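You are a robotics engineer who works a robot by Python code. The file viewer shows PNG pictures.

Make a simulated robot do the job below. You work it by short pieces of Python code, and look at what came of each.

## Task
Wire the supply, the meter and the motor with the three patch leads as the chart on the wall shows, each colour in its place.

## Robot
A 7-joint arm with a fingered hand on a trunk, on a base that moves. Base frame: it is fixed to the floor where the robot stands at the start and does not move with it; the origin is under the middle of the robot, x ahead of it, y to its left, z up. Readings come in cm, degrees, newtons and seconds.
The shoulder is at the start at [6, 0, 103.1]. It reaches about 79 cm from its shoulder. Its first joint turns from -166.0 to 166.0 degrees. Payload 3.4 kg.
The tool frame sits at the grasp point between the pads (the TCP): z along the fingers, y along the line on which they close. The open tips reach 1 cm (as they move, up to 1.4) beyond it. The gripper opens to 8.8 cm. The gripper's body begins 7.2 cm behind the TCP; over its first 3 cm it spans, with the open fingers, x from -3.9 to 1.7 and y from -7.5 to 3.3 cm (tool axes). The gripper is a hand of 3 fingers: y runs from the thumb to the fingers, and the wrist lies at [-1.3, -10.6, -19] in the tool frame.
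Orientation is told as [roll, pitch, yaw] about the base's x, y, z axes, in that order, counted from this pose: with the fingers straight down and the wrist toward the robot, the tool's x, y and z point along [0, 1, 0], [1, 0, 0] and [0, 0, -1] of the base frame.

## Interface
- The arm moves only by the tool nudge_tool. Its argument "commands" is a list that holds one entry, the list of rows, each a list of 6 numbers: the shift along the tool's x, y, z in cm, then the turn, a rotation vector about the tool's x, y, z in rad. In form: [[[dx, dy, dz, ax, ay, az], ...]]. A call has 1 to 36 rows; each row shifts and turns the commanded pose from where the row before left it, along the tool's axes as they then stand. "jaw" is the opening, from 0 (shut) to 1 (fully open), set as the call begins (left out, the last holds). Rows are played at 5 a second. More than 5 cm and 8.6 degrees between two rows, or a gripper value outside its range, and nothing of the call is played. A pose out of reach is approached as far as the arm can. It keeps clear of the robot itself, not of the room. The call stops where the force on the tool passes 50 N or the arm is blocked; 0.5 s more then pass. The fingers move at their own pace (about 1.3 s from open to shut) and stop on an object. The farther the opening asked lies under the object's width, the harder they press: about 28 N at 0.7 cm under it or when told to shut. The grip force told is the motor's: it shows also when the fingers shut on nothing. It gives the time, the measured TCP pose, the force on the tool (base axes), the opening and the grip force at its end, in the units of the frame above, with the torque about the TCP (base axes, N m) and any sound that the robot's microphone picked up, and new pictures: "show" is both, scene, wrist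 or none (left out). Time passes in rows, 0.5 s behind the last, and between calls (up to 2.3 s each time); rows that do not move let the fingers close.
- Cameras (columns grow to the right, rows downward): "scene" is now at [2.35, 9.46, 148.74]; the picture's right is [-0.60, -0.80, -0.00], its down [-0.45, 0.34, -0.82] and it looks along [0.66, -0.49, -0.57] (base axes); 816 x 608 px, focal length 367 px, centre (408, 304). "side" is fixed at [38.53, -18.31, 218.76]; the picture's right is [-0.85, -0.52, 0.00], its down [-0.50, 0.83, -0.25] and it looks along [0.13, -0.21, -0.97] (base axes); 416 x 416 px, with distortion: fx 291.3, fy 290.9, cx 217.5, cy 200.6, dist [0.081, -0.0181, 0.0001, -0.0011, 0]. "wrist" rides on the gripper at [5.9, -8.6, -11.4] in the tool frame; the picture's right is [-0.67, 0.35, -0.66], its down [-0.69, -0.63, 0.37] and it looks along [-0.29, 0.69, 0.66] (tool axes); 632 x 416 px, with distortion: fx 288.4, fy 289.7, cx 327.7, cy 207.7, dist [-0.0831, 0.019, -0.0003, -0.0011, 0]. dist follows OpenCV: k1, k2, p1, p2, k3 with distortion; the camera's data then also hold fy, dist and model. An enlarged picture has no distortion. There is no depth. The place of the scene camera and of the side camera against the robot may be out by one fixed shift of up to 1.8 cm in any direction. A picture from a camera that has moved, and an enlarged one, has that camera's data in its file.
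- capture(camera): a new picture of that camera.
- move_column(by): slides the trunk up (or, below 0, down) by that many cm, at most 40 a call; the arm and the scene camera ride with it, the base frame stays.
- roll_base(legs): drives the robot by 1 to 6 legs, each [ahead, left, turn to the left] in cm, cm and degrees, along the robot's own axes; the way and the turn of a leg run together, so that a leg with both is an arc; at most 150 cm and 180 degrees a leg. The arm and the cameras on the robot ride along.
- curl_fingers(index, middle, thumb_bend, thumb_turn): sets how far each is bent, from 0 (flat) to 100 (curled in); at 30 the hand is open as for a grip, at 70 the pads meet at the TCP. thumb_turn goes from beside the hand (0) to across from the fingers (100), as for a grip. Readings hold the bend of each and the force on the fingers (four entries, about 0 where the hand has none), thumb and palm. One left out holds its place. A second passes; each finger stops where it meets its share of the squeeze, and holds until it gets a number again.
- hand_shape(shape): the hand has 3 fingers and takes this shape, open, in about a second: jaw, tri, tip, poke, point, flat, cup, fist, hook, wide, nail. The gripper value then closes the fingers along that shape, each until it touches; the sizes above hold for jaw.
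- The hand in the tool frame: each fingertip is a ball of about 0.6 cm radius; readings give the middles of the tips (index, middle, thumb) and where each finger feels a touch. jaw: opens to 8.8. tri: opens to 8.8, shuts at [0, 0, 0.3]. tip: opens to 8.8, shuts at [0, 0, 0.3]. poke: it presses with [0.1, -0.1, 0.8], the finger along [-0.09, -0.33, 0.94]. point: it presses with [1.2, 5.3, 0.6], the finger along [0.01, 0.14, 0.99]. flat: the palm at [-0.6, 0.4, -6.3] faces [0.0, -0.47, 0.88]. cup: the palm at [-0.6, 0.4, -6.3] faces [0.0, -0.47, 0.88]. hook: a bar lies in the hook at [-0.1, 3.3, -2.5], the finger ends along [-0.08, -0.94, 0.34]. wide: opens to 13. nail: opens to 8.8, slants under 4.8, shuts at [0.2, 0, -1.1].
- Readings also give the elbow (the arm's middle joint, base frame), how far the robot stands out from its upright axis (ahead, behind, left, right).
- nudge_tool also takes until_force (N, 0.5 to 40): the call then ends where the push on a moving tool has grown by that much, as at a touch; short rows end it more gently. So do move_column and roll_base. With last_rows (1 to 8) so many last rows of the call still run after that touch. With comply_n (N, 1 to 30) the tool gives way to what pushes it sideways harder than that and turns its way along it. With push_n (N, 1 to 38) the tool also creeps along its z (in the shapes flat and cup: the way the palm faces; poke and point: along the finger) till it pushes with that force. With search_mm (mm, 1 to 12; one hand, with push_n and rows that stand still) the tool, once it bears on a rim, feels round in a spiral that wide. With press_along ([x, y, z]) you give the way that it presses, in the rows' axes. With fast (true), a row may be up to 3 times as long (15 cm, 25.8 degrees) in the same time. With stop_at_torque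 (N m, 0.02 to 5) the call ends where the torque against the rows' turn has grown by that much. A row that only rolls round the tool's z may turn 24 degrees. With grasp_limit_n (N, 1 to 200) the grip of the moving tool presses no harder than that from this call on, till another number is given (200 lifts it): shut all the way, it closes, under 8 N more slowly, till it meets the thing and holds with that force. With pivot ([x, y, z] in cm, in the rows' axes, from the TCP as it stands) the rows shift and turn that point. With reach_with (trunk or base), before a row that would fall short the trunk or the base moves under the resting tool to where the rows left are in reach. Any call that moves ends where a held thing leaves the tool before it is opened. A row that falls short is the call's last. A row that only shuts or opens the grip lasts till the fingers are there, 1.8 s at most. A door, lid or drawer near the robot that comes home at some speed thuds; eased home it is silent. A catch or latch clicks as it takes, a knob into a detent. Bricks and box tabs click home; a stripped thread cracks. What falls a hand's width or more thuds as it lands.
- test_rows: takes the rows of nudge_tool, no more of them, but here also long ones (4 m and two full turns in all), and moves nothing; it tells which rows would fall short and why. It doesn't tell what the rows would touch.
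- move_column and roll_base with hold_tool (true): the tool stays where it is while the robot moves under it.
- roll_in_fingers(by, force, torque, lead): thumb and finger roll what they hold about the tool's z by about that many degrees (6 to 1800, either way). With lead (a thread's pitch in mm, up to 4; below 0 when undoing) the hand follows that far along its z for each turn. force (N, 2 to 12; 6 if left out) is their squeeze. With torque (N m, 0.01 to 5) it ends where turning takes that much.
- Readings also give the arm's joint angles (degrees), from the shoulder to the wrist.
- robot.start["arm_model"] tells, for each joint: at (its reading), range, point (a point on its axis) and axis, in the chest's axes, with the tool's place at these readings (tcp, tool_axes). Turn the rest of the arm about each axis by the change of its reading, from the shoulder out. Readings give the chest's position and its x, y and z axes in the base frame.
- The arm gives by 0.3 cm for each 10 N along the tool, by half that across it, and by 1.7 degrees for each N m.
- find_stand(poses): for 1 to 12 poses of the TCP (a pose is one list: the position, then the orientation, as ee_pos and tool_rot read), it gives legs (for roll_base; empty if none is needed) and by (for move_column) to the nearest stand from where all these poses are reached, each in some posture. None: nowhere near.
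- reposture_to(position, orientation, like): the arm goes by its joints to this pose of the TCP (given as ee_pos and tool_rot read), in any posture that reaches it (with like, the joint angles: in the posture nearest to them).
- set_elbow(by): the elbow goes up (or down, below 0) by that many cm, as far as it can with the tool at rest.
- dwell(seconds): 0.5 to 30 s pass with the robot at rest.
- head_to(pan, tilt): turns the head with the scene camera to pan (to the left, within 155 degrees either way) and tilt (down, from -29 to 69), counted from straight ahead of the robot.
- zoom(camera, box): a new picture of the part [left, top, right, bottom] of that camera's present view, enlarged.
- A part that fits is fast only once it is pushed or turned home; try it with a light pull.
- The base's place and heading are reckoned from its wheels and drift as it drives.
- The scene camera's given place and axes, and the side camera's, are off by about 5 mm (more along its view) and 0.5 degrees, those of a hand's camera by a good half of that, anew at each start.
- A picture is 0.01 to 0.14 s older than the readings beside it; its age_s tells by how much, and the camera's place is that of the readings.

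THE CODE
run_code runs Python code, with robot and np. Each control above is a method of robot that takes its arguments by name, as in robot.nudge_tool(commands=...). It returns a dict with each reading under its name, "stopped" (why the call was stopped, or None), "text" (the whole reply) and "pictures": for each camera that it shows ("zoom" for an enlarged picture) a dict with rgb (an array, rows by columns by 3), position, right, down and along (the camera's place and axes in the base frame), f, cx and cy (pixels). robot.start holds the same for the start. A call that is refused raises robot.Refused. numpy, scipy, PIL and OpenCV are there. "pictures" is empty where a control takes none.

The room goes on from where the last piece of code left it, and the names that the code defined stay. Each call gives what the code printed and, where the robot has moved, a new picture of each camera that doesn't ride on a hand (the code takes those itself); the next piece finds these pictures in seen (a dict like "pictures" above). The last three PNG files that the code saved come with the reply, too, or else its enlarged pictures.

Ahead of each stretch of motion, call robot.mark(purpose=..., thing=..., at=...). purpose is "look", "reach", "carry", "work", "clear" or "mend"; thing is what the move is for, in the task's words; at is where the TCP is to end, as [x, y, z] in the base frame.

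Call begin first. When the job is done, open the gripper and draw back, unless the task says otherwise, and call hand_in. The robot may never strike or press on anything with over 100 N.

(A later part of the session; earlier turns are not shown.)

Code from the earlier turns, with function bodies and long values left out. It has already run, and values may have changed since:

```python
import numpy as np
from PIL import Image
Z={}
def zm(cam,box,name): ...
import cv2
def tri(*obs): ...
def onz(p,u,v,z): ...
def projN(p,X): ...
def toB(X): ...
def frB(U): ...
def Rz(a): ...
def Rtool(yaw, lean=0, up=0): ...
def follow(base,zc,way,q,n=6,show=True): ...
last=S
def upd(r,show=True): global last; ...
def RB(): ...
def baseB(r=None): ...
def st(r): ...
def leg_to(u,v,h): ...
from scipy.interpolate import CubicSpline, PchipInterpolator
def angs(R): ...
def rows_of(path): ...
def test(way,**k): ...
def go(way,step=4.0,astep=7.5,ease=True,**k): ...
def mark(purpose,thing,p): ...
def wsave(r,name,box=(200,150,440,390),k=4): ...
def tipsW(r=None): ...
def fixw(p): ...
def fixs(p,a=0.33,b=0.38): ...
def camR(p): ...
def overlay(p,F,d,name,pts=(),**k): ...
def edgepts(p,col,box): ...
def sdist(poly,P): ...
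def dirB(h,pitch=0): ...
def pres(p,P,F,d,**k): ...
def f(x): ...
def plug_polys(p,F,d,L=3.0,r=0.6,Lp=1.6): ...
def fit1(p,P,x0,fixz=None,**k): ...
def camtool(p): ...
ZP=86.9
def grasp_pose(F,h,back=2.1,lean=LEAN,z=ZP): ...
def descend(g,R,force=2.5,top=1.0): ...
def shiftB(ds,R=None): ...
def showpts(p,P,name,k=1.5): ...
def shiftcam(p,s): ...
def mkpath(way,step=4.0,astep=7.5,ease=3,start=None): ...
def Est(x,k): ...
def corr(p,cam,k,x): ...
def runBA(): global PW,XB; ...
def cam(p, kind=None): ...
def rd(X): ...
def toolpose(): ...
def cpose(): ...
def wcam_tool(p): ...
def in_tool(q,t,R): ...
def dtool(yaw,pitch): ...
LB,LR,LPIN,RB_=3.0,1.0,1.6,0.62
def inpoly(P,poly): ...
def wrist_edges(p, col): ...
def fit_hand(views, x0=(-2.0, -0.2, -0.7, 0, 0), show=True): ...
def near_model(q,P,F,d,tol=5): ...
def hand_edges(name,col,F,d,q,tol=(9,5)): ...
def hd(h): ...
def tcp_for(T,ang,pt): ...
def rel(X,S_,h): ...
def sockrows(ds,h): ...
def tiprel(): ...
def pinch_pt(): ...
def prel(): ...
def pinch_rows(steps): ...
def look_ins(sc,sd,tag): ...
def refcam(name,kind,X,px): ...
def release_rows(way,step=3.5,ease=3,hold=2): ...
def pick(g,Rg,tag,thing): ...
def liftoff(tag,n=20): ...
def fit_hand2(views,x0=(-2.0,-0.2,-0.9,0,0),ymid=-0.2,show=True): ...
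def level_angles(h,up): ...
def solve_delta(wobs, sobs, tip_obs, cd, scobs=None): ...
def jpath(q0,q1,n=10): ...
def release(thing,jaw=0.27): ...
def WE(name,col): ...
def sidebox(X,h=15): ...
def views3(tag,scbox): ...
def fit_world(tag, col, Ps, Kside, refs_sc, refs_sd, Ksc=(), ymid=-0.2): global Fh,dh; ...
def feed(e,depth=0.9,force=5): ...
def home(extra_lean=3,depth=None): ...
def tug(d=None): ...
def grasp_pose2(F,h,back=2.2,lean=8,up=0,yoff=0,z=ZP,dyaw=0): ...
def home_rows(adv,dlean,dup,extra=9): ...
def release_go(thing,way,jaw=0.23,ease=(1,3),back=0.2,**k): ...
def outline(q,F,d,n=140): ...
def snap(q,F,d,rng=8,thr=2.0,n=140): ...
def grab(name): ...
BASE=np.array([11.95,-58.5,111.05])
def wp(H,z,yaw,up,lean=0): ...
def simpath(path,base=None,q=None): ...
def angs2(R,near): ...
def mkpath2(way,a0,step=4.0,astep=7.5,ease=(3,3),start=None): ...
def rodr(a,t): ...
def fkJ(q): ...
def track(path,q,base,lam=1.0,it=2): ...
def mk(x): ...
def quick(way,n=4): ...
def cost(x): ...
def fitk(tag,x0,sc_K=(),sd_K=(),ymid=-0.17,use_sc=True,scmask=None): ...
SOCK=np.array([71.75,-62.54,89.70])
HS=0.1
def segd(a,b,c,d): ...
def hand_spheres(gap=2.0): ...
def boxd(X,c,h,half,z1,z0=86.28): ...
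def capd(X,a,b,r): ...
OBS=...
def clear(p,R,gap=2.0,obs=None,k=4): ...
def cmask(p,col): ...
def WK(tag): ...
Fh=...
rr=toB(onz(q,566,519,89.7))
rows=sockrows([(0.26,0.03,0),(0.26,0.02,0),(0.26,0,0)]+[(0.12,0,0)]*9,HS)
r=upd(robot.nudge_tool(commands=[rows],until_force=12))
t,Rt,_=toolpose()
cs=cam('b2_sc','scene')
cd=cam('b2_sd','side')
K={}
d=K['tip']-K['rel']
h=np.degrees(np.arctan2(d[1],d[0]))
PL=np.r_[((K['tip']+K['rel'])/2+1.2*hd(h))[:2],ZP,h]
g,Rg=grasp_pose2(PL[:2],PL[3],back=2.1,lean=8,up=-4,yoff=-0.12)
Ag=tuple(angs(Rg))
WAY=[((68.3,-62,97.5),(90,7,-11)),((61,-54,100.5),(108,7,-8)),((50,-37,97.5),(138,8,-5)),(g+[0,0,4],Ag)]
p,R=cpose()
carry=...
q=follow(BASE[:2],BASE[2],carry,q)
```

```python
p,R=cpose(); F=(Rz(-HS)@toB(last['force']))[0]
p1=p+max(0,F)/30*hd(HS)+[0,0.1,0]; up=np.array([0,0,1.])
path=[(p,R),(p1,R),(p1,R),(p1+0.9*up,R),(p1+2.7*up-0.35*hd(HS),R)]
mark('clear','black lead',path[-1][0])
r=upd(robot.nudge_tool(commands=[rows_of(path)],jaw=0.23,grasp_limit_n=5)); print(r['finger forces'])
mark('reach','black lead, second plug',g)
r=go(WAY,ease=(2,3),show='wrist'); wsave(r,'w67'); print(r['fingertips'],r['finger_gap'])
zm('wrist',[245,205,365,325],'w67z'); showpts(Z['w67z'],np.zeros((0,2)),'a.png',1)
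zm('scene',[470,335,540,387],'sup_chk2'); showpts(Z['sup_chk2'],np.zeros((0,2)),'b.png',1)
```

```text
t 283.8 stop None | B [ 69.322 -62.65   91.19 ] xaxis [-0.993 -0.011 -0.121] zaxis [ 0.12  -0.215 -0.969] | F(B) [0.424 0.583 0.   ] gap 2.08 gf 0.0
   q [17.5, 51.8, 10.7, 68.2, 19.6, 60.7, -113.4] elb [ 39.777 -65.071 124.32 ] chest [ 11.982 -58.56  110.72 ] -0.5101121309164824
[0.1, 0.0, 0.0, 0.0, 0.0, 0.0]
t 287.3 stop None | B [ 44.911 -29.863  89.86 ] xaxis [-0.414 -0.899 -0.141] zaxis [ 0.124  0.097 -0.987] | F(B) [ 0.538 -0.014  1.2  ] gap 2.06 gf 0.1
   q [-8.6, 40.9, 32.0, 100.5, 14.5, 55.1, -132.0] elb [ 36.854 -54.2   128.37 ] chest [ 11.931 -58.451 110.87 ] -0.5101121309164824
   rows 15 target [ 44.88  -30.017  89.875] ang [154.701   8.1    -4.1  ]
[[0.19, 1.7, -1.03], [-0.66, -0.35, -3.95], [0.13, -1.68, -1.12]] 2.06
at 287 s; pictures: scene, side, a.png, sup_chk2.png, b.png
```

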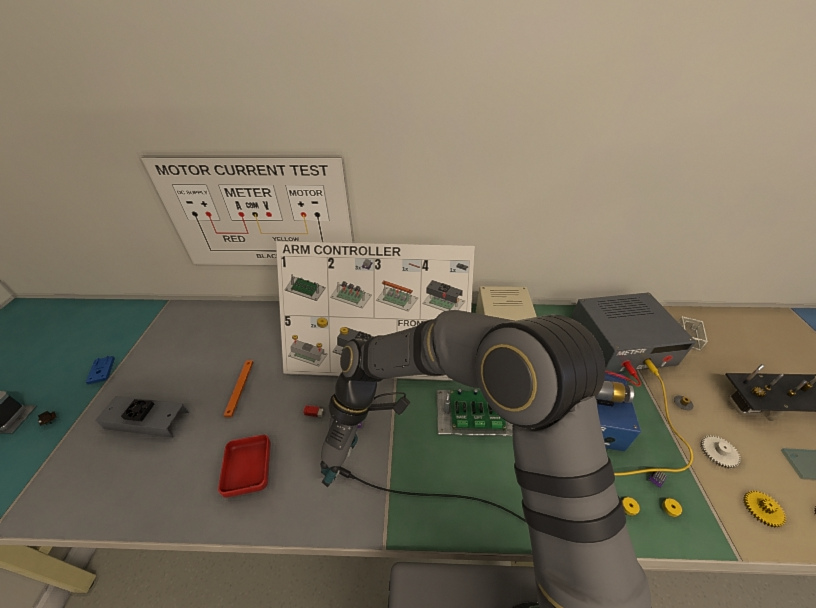

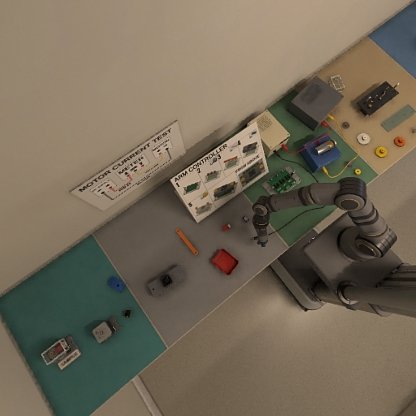

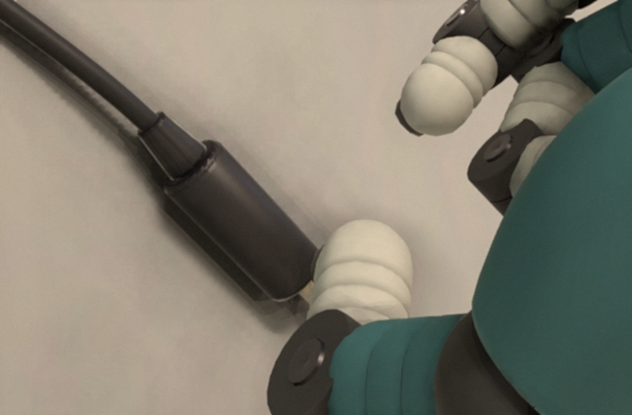

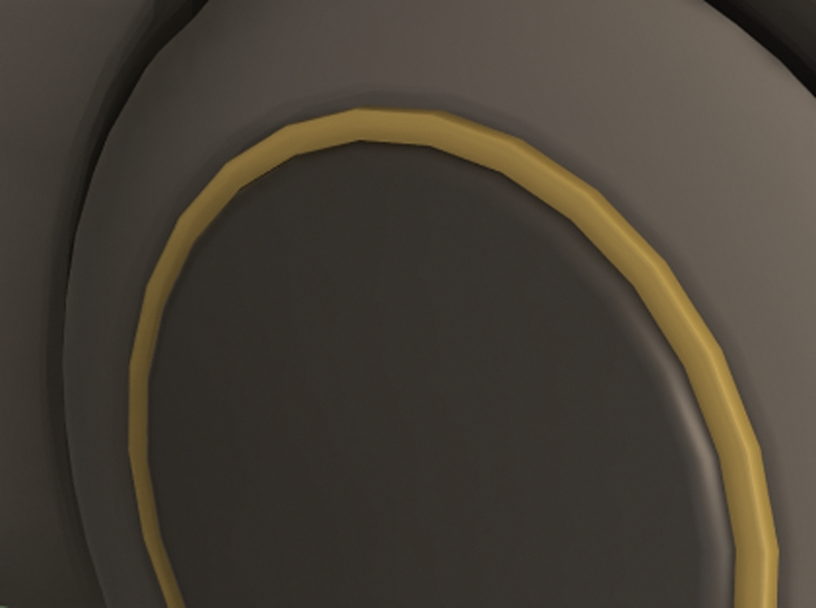

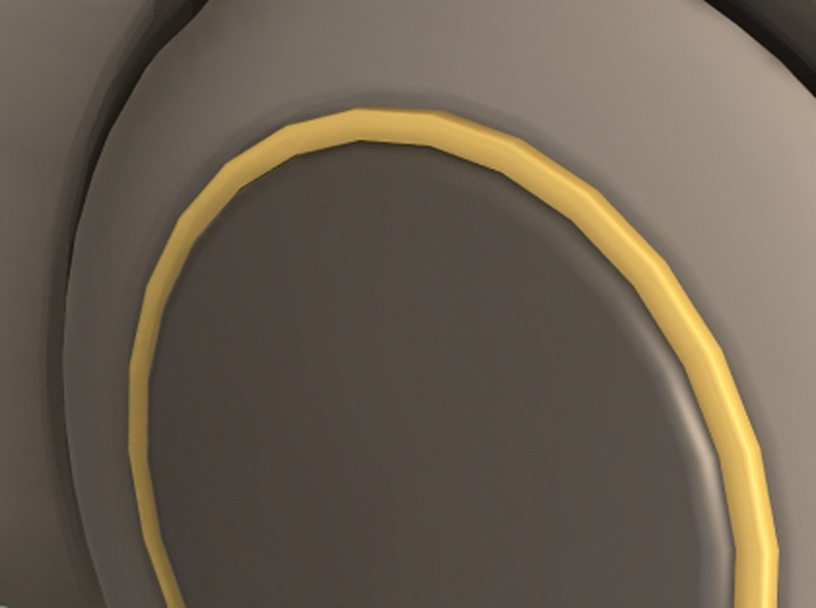

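```python
q=cam('w67z','wrist')
P=np.array([(216,142),(250,177),(285,215),(312,243),(207,140),(166,195),(200,230),(235,266),(262,292),(280,301),(296,296),(165,115),(195,139),(139,137),(160,170)],float)
x,e=fit1(q,P,PL,fixz=ZP,r=RB_,L=LB); print(x,e,PL)
im=overlay(q,frB([x[0],x[1],ZP]),dirB(x[3]),None,L=LB,r=RB_)
for a in P.astype(int): cv2.circle(im,tuple(int(v) for v in a),1,(255,0,255),-1)
Image.fromarray(cv2.resize(im,None,fx=1.5,fy=1.5)).save('a.png')
zm('side',[262,122,302,162],'sup_sd12'); showpts(Z['sup_sd12'],np.zeros((0,2)),'b.png',2)
zm('side',[305,140,355,190],'mot_sd12'); showpts(Z['mot_sd12'],np.zeros((0,2)),'c.png',2)
showpts(Z['sup_sd12'],np.zeros((0,2)),'b.png',2); Image.fromarray(cv2.resize(im,None,fx=1.5,fy=1.5)).save('a.png')
```

```text
[ 45.6   -28.548  86.55   64.789] 0.4818671783554116 [ 45.691 -28.403  86.9    64.84 ]
at 287 s; pictures: c.png, b.png, a.png
```

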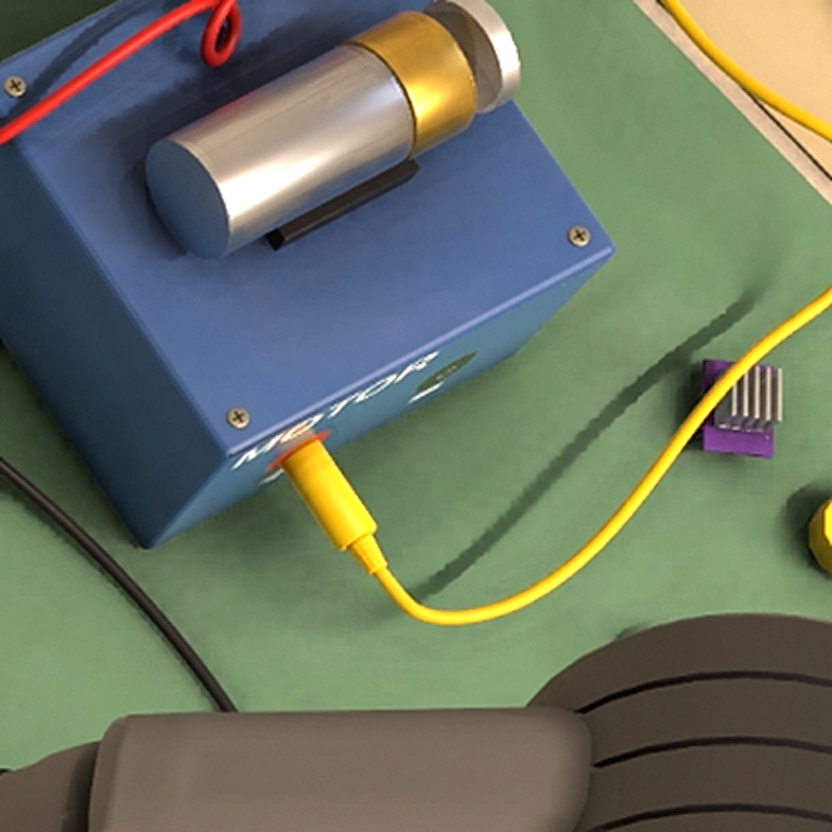

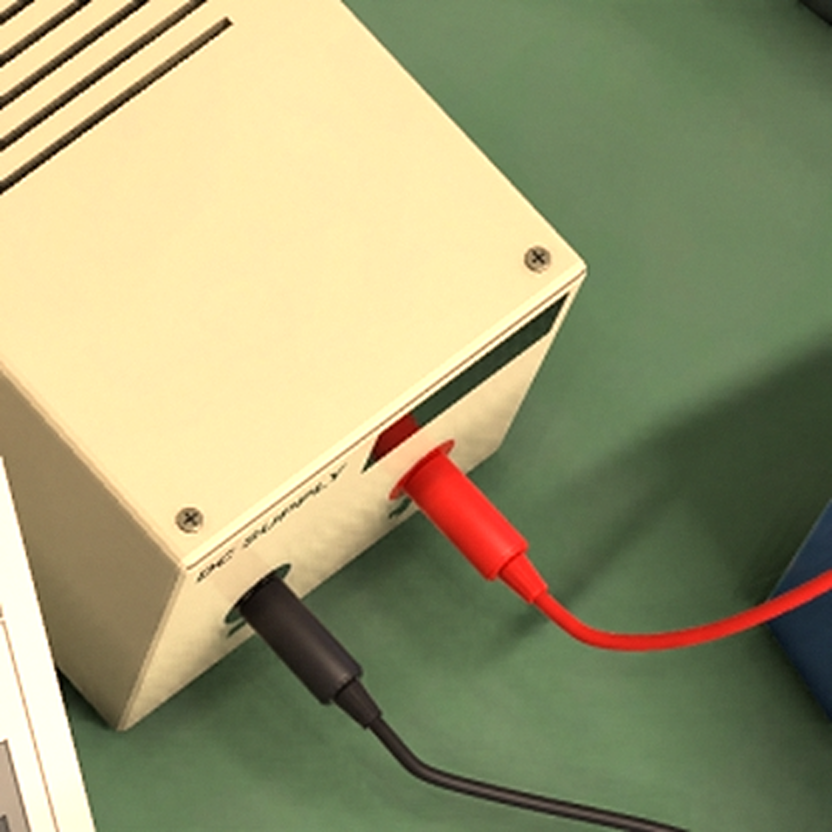

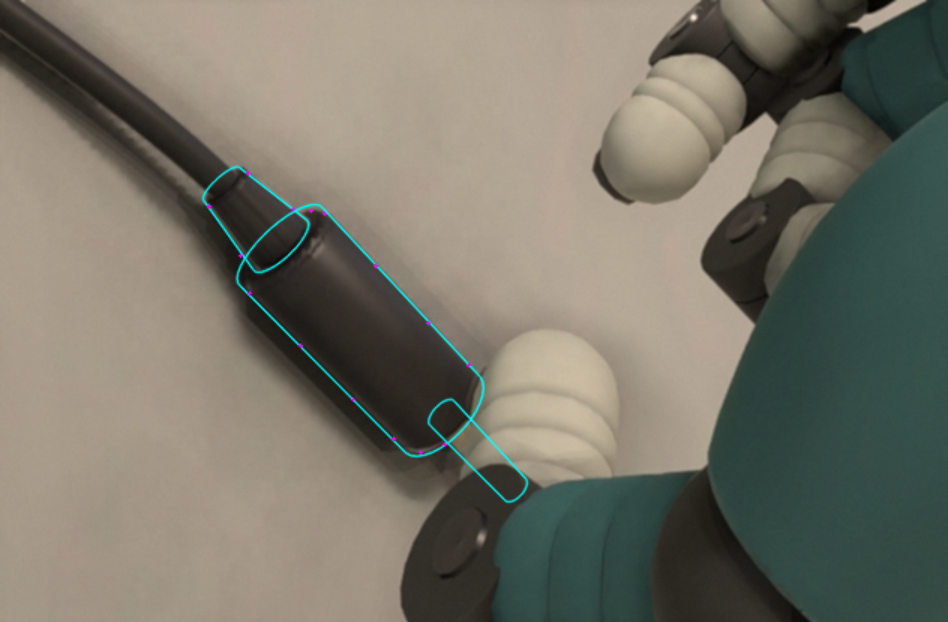

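```python
PL=np.array([45.63,-28.5,ZP,64.8])
g,Rg=grasp_pose2(PL[:2],PL[3],back=2.12,lean=8,up=-3,yoff=-0.12)
mark('reach','black lead, second plug',g)
r=pick(g,Rg,'w68','black lead')
assert min(r['finger forces'][0],r['finger forces'][4])>2.5 and r['finger_gap']>0.6
mark('carry','black lead, second plug to motor −',cpose()[0]+[0,0,2.8])
liftoff('w69z3')
t,Rt,_=toolpose(); zm('scene',[300,440,370,492],'h_sc'); zm('side',sidebox(t+Rt@np.array([-2,0,-1])),'h_sd')
showpts(Z['h_sd'],np.zeros((0,2)),'a.png',2); showpts(Z['h_sc'],np.zeros((0,2)),'b.png',1); showpts(Z['w69z3'],np.zeros((0,2)),'c.png',1)
```

```text
t 290.4 stop stopped in row 10: the force on the tool changed by as much as was asked; the commanded pose now lies on the row's line, as far along as the tool got | B [ 44.888 -29.946  85.89 ] xaxis [-0.414 -0.899 -0.142] zaxis [ 0.111  0.106 -0.988] | F(B) [-0.771  0.355  1.   ] gap 2.04 gf 0.2
   q [-9.2, 47.4, 30.8, 99.4, 13.1, 51.1, -134.0] elb [ 38.575 -53.606 126.55 ] chest [ 11.931 -58.451 110.86 ] -0.5101121309164824
[ 44.956 -29.956  85.839] [1.3, 0.0, 0.0, 0.0, 0.0, 0.0] [[0.4, 1.26, -0.38], None, None]
t 292.4 stop None | B [ 44.995 -29.918  85.86 ] xaxis [-0.414 -0.899 -0.142] zaxis [ 0.109  0.106 -0.988] | F(B) [0.153 0.163 4.   ] gap 0.78 gf 5.1
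   q [-9.1, 47.6, 30.8, 99.2, 13.1, 51.1, -134.1] elb [ 38.739 -53.705 126.28 ] chest [ 11.906 -58.471 110.87 ] -0.5101121309164824
[6.6, 0.1, 0.0, 0.1, 4.2, 0.0] [[0.29, 0.83, -1.08], [-0.72, -0.33, -4.68], [0.17, -1.26, -1.21]] [[0.37, 0.74, -0.73], None, [0.26, -0.85, -1.08]]
[4.3, 0.0, 0.1, 0.1, 4.1, 0.0] [[0.35, 0.47, -1.0], None, [0.33, -0.84, -1.12]]
t 294.6 stop None | B [ 44.819 -29.961  88.56 ] xaxis [-0.416 -0.899 -0.137] zaxis [ 0.102  0.104 -0.989] | F(B) [ 0.149 -0.691  0.8  ] gap 0.55 gf 20.1
   q [-8.1, 43.7, 32.2, 99.9, 13.9, 54.4, -132.6] elb [ 37.389 -54.205 127.63 ] chest [ 11.931 -58.451 110.87 ] -0.5101121309164824
[18.0, 0.1, 0.1, 0.0, 17.7, 0.0] [[0.26, 0.38, -0.98], None, [0.17, -0.7, -1.03]]
at 295 s; pictures: scene, side, a.png, b.png, c.png
```

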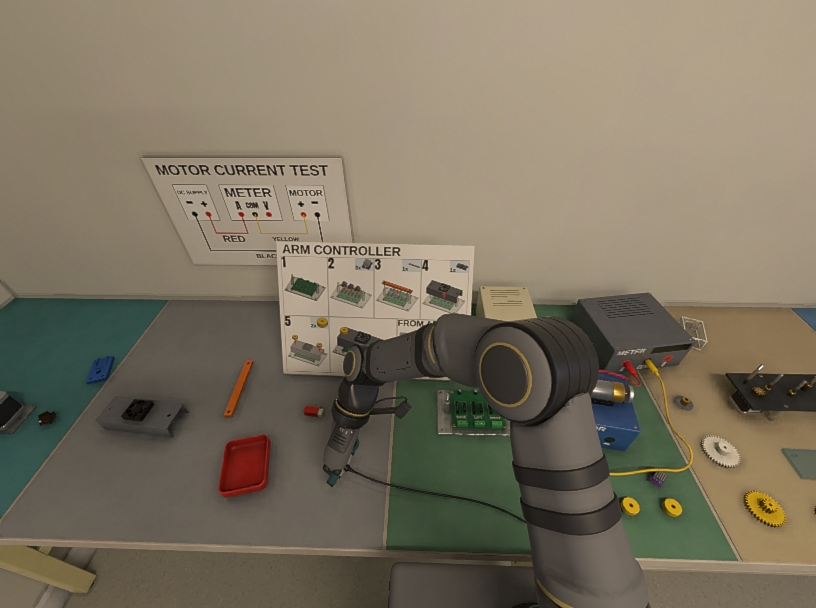

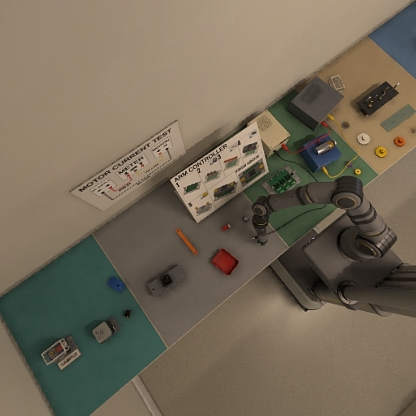

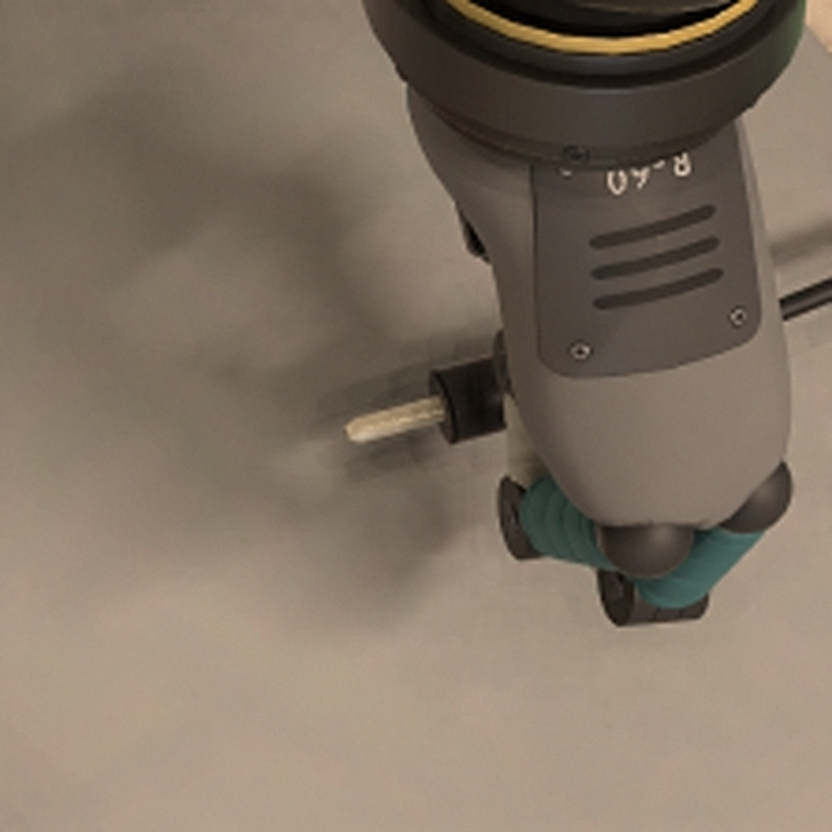

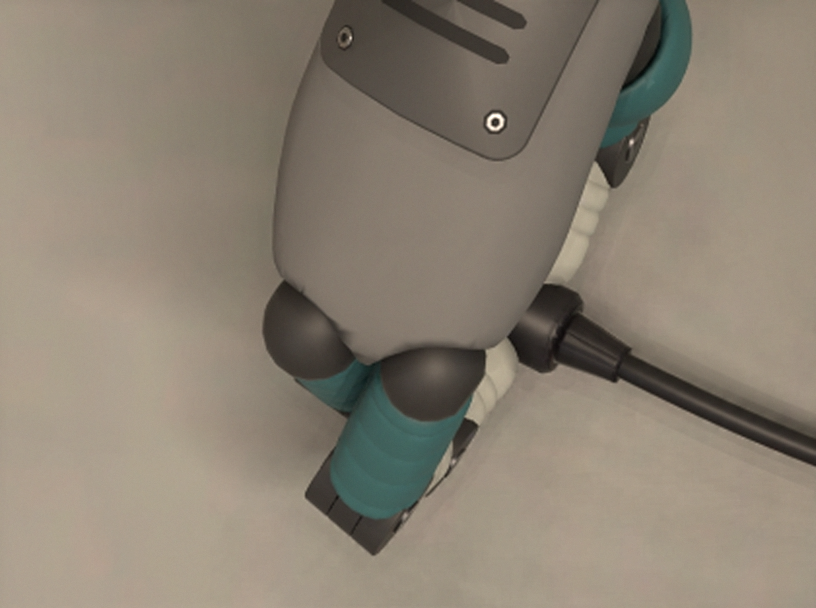

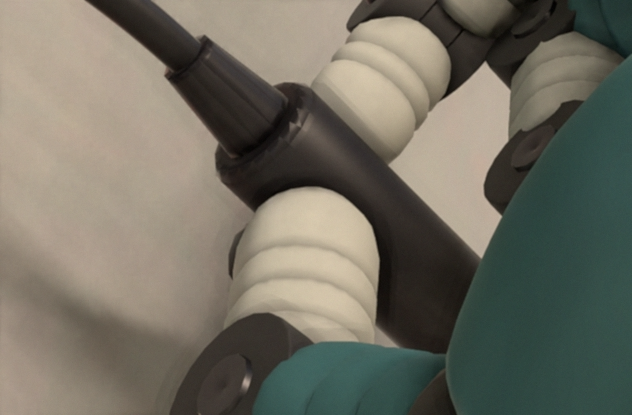

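```python
qw=wcam_tool(Z['w69z3']); qs=in_tool(cam('h_sc','scene'),t,Rt); qd=in_tool(cam('h_sd','side'),t,Rt)
Pw=np.array([(166,77),(190,110),(212,140),(210,39),(245,65),(270,83),(292,82),(310,88),(350,127),(400,176),(440,218),(475,254),(215,160),(220,181),(245,204),(380,330),(395,344)],float)
Fh,dh=fit_hand2([(qw,Pw,[(-4.0,186,55)],0.02),(qs,None,[(-4.0,623,364)],0.12),(qd,None,[(1.6,172.5,216),(0,221,203.5)],0.12)],x0=(-1.9,-0.2,-0.9,0,-3),ymid=-0.17)
print(pinch_pt())
SOCK=np.array([50.60,-79.46,89.70]); HS=-9.9
# yellow cable in 3D: scene (stand 2 picture) x side
s9=cam('small_sc9','scene'); s9['position']=s9['position']+frB(np.array([-0.61,-0.43,0])); sd=cam('mot_sd12','side')
cur_sd=np.array([(378,568),(398,595),(420,615),(455,620),(500,610),(550,580),(600,540),(650,483),(700,415),(745,362)])/2
cur_sc=np.array([(240,262),(241,290),(250,315),(280,338),(330,353),(390,356),(460,349),(530,341),(600,336),(680,340)],float)
def dens(c,n=200):
    s=np.r_[0,np.cumsum(np.linalg.norm(np.diff(c,axis=0),axis=1))]; return PchipInterpolator(s,c)(np.linspace(0,s[-1],n))
D=dens(cur_sd); Y=[]
for px in cur_sc:
    best=min((tri((s9,*px),(sd,*b)) for b in D),key=lambda x:x[1][0]+0.02*abs(x[0][2]-89)); Y.append(toB(best[0])); print(rel(Y[-1],SOCK,HS).round(2),best[1])
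print('socket by side',rel(toB(onz(sd,223,186,89.7)),SOCK,HS))
```

```text
front [-1.794 -0.182 -1.088] yaw,pitch [-0.196 -0.708] tip [-3.394 -0.187 -1.068] offs [ 0.     0.     0.026 -0.074  0.032  0.012] sd [0.035 0.06  0.079 1.29  1.597] cost 6.74806320886943
[ 0.1   -0.175 -1.111]
[-4.02  4.99  0.13] [0.0, 0.0]
[-5.06  4.91  0.11] [0.0, 0.0]
[-5.54  4.45 -0.57] [0.03, 0.03]
[-6.37  3.45 -0.19] [0.0, 0.0]
[-6.58  1.74 -0.15] [0.01, 0.01]
[-6.36 -0.29  0.07] [0.01, 0.01]
[-5.65 -2.66  0.12] [0.01, 0.01]
[-4.66 -5.17 -0.36] [0.01, 0.01]
[-3.74 -7.74 -0.79] [0.01, 0.01]
[ -2.79 -10.5   -3.17] [0.91, 0.91]
socket by side [ 0.046 -0.047  0.   ]
at 295 s; pictures: fit.png
```

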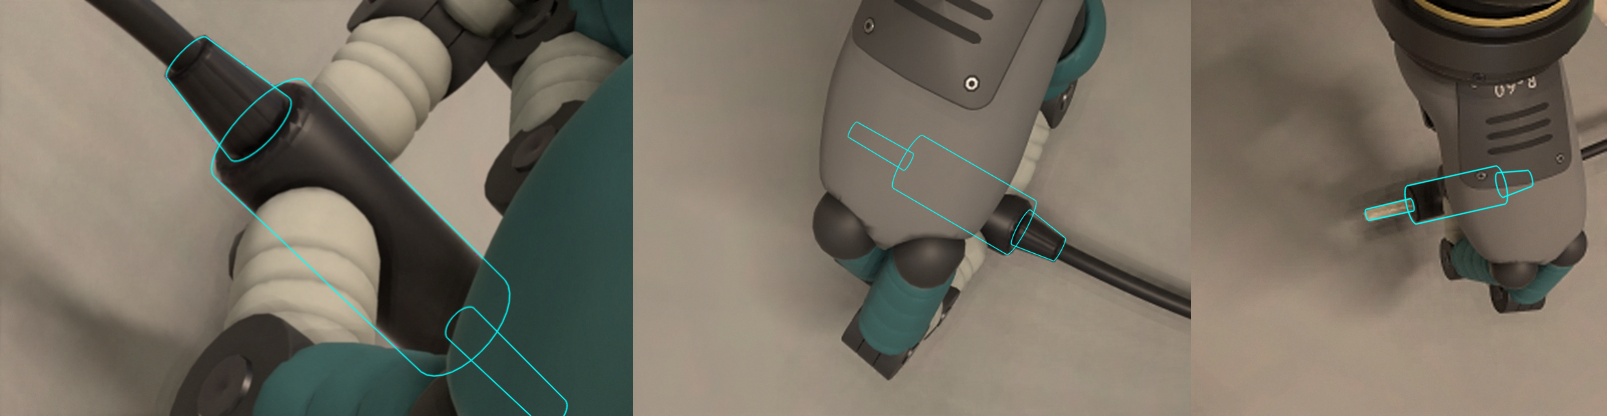

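```python
SOCK=SOCK+Rz(HS)@[0.02,-0.02,0]
YP=lambda a,l,z=0: SOCK+Rz(HS)@np.array([a,l,z])
YC=[YP(-4,5),YP(-5.3,4.8),YP(-6.37,3.45,-.1),YP(-6.58,1.7,-.1),YP(-6.36,-.3),YP(-5.65,-2.66),YP(-4.66,-5.2,-.3),YP(-3.74,-7.7,-.8)]
OB2={k:OBS[k] for k in ('motor','cyl','pcb','board','standoff')}
OB2['yplug']=lambda X:min(capd(X,YP(0,5),YP(-2.5,5),0.62),capd(X,YP(-3,5),YP(-4,5),0.38))
OB2['ycable']=lambda X:min(capd(X,a,b,0.2) for a,b in zip(YC[:-1],YC[1:]))
A=level_angles(HS,1); A=(A[0],3.0,1); tipT=Fh+LPIN*dh; gI=tcp_for(SOCK-0.8*hd(HS),A,tipT); print(A,gI)
way=[((47.6,-35,93.5),(140,7,-3)),((48.8,-50,96.5),(108,5,-2)),((47.8,-65,95),(86,3,0)),((46.8,-75,92.6),A),(gI+[-0.1,0.3,2.3],A),(gI,A)]
path=mkpath(way,step=3.0,astep=6.5,ease=(3,7)); print(len(path)-1)
for pp,RR in path[1:]:
    pl=[min(f(pp+RR@(Fh+s*dh))-r for s,r in ((1.5,.2),(0,.62),(-1.5,.62),(-2.7,.62),(-3.8,.3))) for f in (OB2['motor'],OB2['yplug'],OB2['ycable'])]
    print(pp.round(1),np.round(pl,1),clear(pp,RR,gap=0.6,obs=OB2,k=2))
print(clear(gI+2.4*hd(HS),Rtool(A[0],9,1),gap=0.6,obs=OB2),clear(gI+2.3*hd(HS),Rtool(A[0],9,1),gap=2.0,obs=OB2))
print(robot.test_rows(commands=[rows_of(path)])['text'][:40])
```

```text
(np.float64(80.29615475284433), 3.0, 1) [ 46.578 -78.578  88.459]
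23
[ 45.3 -30.5  89.3] [38.8 40.9 40.9] [('index', 'motor', 9.0), ('index', 'cyl', 9.0)]
[ 46.1 -31.5  90.7] [37.6 39.8 39.9] [('index', 'motor', 9.0), ('index', 'cyl', 9.0)]
[ 47.1 -33.5  92.6] [35.7 38.1 38.3] [('index', 'motor', 9.0), ('index', 'cyl', 9.0)]
[ 47.7 -35.8  93.8] [33.5 36.1 36.2] [('index', 'motor', 9.0), ('index', 'cyl', 9.0)]
[ 48.1 -38.4  94.7] [31.1 33.8 34. ] [('index', 'motor', 9.0), ('index', 'cyl', 9.0)]
[ 48.4 -41.2  95.4] [28.6 31.4 31.5] [('index', 'motor', 9.0), ('index', 'cyl', 9.0)]
[ 48.6 -44.   96. ] [26.  28.9 29.1] [('index', 'motor', 9.0), ('index', 'cyl', 9.0)]
[ 48.7 -46.9  96.3] [23.3 26.4 26.6] [('index', 'motor', 9.0), ('index', 'cyl', 9.0)]
[ 48.8 -49.8  96.5] [20.6 23.9 24. ] [('index', 'motor', 9.0), ('index', 'cyl', 9.0)]
[ 48.7 -52.7  96.4] [17.9 21.2 21.4] [('index', 'motor', 9.0), ('index', 'cyl', 9.0)]
[ 48.6 -55.6  96.2] [15.1 18.6 18.7] [('index', 'motor', 9.0), ('index', 'cyl', 9.0)]
[ 48.4 -58.4  95.9] [12.2 15.9 16. ] [('index', 'motor', 9.0), ('index', 'cyl', 9.0)]
[ 48.1 -61.3  95.5] [ 9.3 13.2 13.4] [('thumb', 'motor', 7.9), ('thenar', 'motor', 8.58)]
[ 47.9 -64.2  95.1] [ 6.5 10.5 10.8] [('thumb', 'motor', 5.97), ('thenar', 'motor', 7.22)]
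[ 47.6 -67.   94.7] [3.8 7.9 8.2] [('thumb', 'motor', 4.89), ('middle', 'motor', 6.01)]
[ 47.3 -69.8  94.1] [1.9 5.5 5.9] [('middle', 'motor', 4.52), ('thumb', 'motor', 4.59)]
[ 47.  -72.6  93.4] [1.4 3.7 4.1] [('middle', 'motor', 3.48), ('thumb', 'yplug', 3.82)]
[ 46.8 -75.   92.6] [1.2 3.1 3.3] [('index', 'yplug', 3.03), ('middle', 'motor', 3.06)]
[ 46.6 -76.9  91.9] [1.  3.5 2.7] [('index', 'yplug', 2.56), ('index', 'ycable', 2.64)]
[ 46.5 -78.2  90.9] [0.9 4.  1.8] [('thumb', 'ycable', 1.9), ('index', 'ycable', 2.19)]
[ 46.5 -78.5  89.7] [0.8 3.8 0.5] [('thumb', 'ycable', 0.88), ('index', 'ycable', 1.45)]
[ 46.5 -78.6  88.9] [ 0.8  3.8 -0.2] [('thumb', 'ycable', 0.42), ('index', 'ycable', 1.17)]
[ 46.6 -78.6  88.5] [ 0.8  3.8 -0.2] [('thumb', 'ycable', 0.34), ('index', 'yplug', 0.96)]
[('middle', 'motor', 0.41), ('index', 'yplug', 0.61), ('palm', 'motor', 1.11), ('middle', 'yplug', 1.32)] [('index', 'yplug', 0.22), ('middle', 'motor', 0.51), ('middle', 'yplug', 1.01), ('palm', 'motor', 1.21)]
every row is in reach
fingertips at the
at 295 s; pictures: scene, side
```

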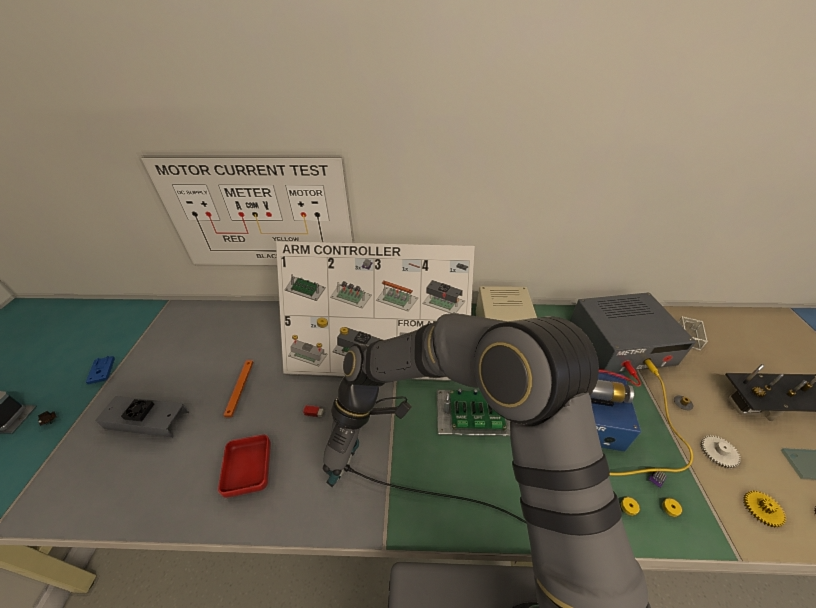

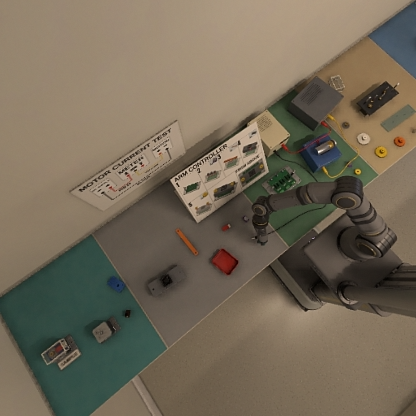

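```python
way1=[((47.8,-34.5,94.5),(141,7,-3)),((49.5,-49,97.5),(109,5,-2)),((48.3,-65.5,95.5),(86,3,0))]
mark('carry','black lead, second plug to motor −',gI)
r=go(way1,step=3.2,astep=6.5,ease=(3,3),show='wrist'); wsave(r,'w70'); print(r['finger forces'],r.get('touch'))
zm('side',[275,150,365,240],'c_sd'); showpts(Z['c_sd'],np.zeros((0,2)),'c.png',2)
zm('wrist',[285,222,365,302],'w70z3')
```

```text
t 298.1 stop None | B [ 48.216 -65.66   95.4  ] xaxis [-0.996  0.071 -0.054] zaxis [ 0.054 -0.002 -0.999] | F(B) [ 0.514 -0.236  0.1  ] gap 0.54 gf 20.1
   q [40.6, 17.4, 11.2, 119.9, 35.1, 63.3, -138.6] elb [ 26.48  -65.587 134.73 ] chest [ 11.963 -58.567 110.85 ] -0.5101121309164824
   rows 15 target [ 48.3 -65.5  95.5] ang [85.901  3.1    0.1  ]
[18.0, 0.0, 0.0, 0.0, 17.7, 0.1] [[0.19, 0.35, -0.88], None, [0.13, -0.69, -1.02]]
at 298 s; pictures: scene, side, c_sd.png, c.png, w70z3.png
```

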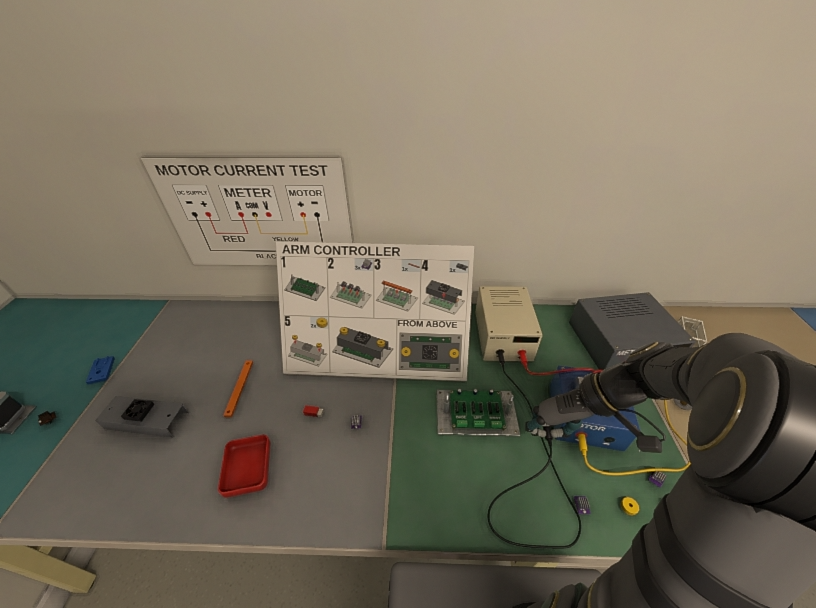

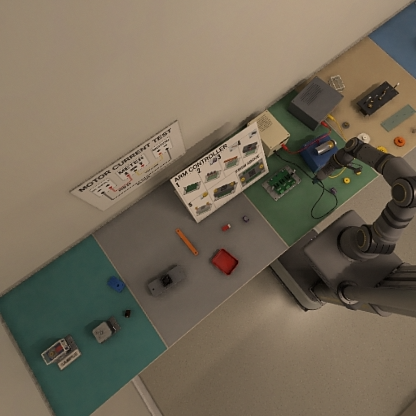

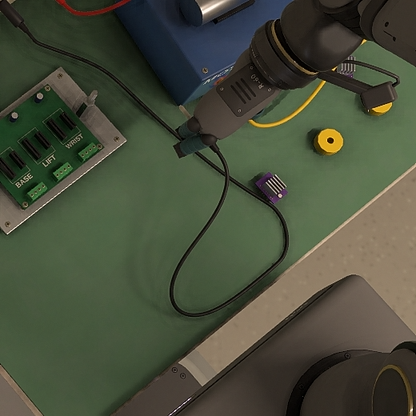

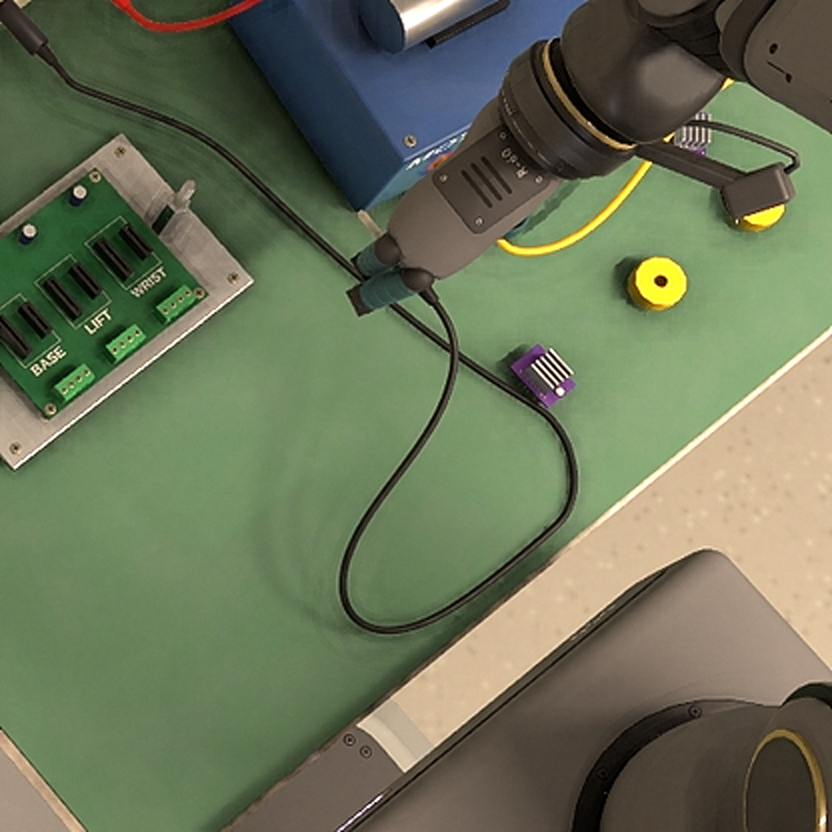

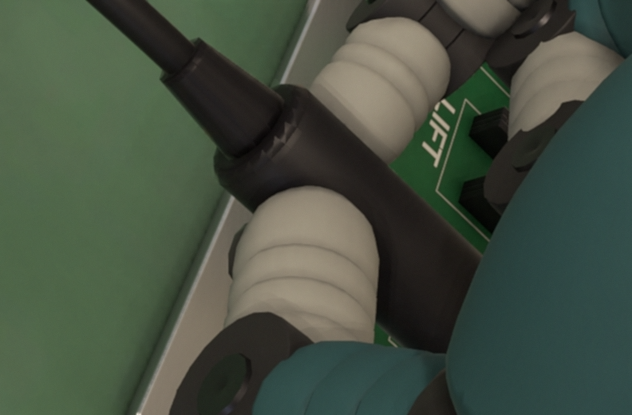

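```python
zm('scene',[545,475,645,550],'small_sc13')
def planB(q,ur,vr,z,s=40):
    uu,vv=np.meshgrid(ur[1]-np.arange(int((ur[1]-ur[0])*s))/s,vr[1]-np.arange(int((vr[1]-vr[0])*s))/s,indexing='ij')
    X=np.stack([uu,vv,np.full_like(uu,z)],-1)@RB().T; u,v=projN(q,X)
    return np.clip(cv2.remap(q['rgb'],u.astype('f'),v.astype('f'),cv2.INTER_CUBIC)*1.5,0,255).astype(np.uint8)
s3=cam('small_sc3','scene'); s3['position']=s3['position']+frB(np.array([-0.61,-0.43,0]))
def cmp_small(name,ur=(33,48),vr=(-82,-66),z=87.3):
    a=planB(s3,ur,vr,z); b=planB(cam(name,'scene'),ur,vr,z); Image.fromarray(np.hstack([a,b,a//2+b//2])).save('cmp.png')
cmp_small('small_sc13')
zm('side',[320,177,350,207],'p1_sd'); showpts(Z['p1_sd'],np.zeros((0,2)),'c.png',2)
```

```text
at 298 s; pictures: cmp.png, p1_sd.png, c.png
```

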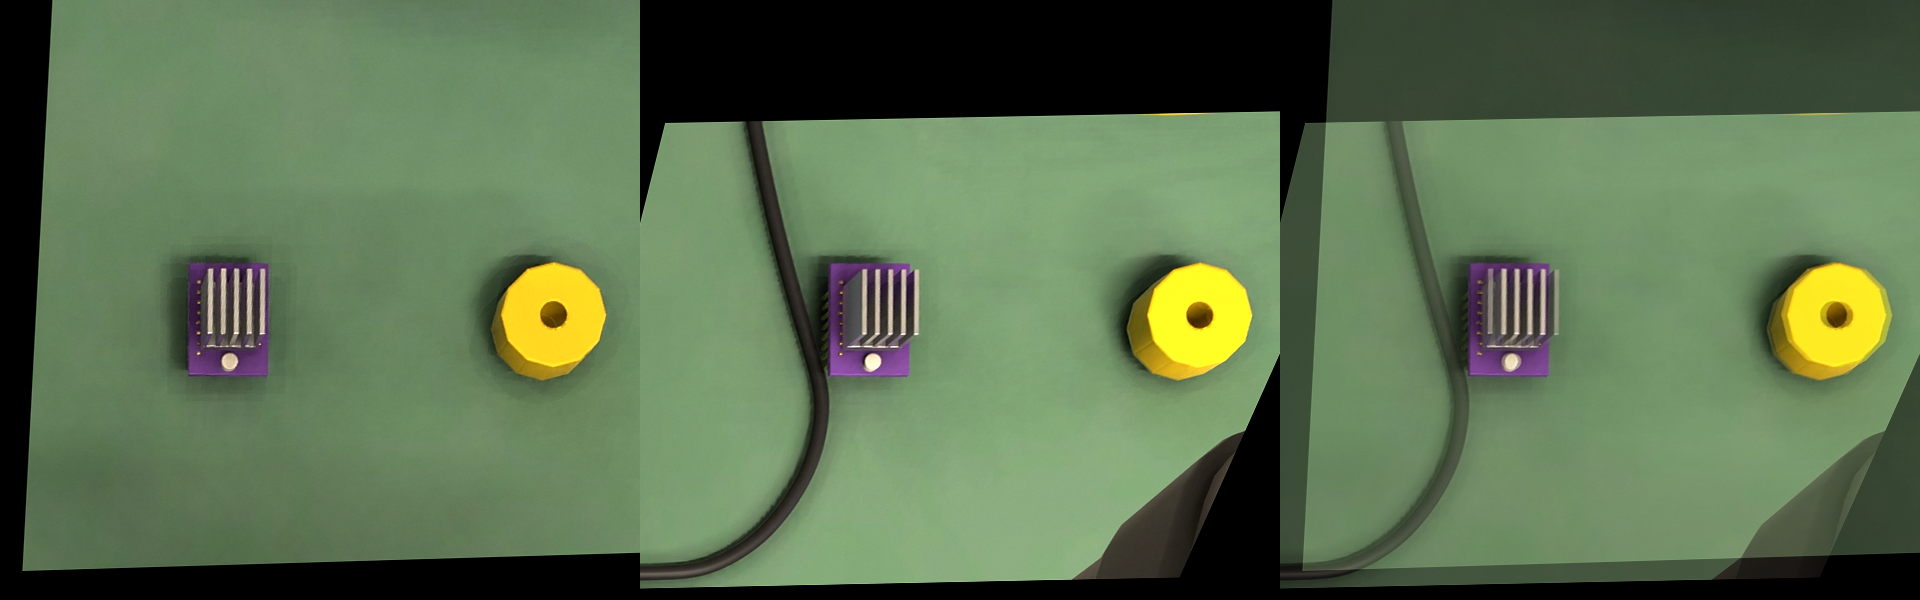

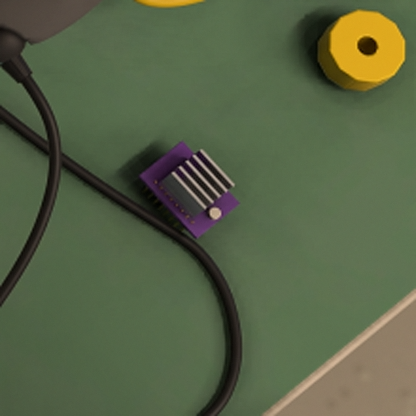

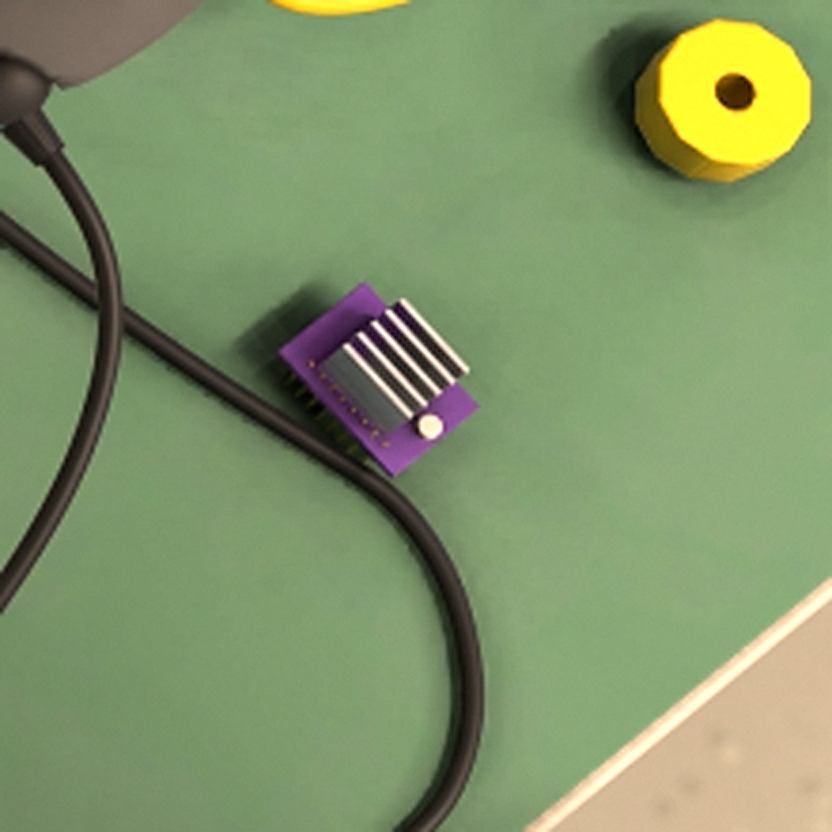

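```python
way2=[((47.2,-73.5,93.6),(A[0]+1,3,1)),(gI+[-0.05,0.4,2.6],A),(gI,A)]
mark('carry','black lead, second plug to motor −',gI)
r=go(way2,step=1.7,astep=5,ease=(3,4),show='wrist'); wsave(r,'w71'); print(r['finger forces'],r.get('touch'))
zm('side',[275,150,365,240],'c_sd')
zm('scene',[545,475,645,550],'small_sc13'); cmp_small('small_sc13')
showpts(Z['c_sd'],np.zeros((0,2)),'c.png',2); showpts(Z['w71'],np.zeros((0,2)),'b.png',1.3); cmp_small('small_sc13')
```

```text
t 301.2 stop None | B [ 46.499 -78.343  88.54 ] xaxis [-0.983  0.173 -0.056] zaxis [ 0.059  0.011 -0.998] | F(B) [-0.316 -0.01   0.5  ] gap 0.53 gf 19.4
   q [51.3, 37.6, 3.7, 103.6, 31.4, 66.1, -149.5] elb [ 29.488 -73.313 129.39 ] chest [ 11.964 -58.599 110.85 ] -0.5101121309164824
   rows 13 target [ 46.578 -78.578  88.459] ang [80.101  3.2    1.2  ]
[19.3, 0.0, 0.0, 0.1, 18.3, 0.0] [[0.18, 0.35, -0.82], None, [0.27, -0.76, -1.23]]
at 301 s; pictures: scene, side, c.png, b.png, cmp.png
```

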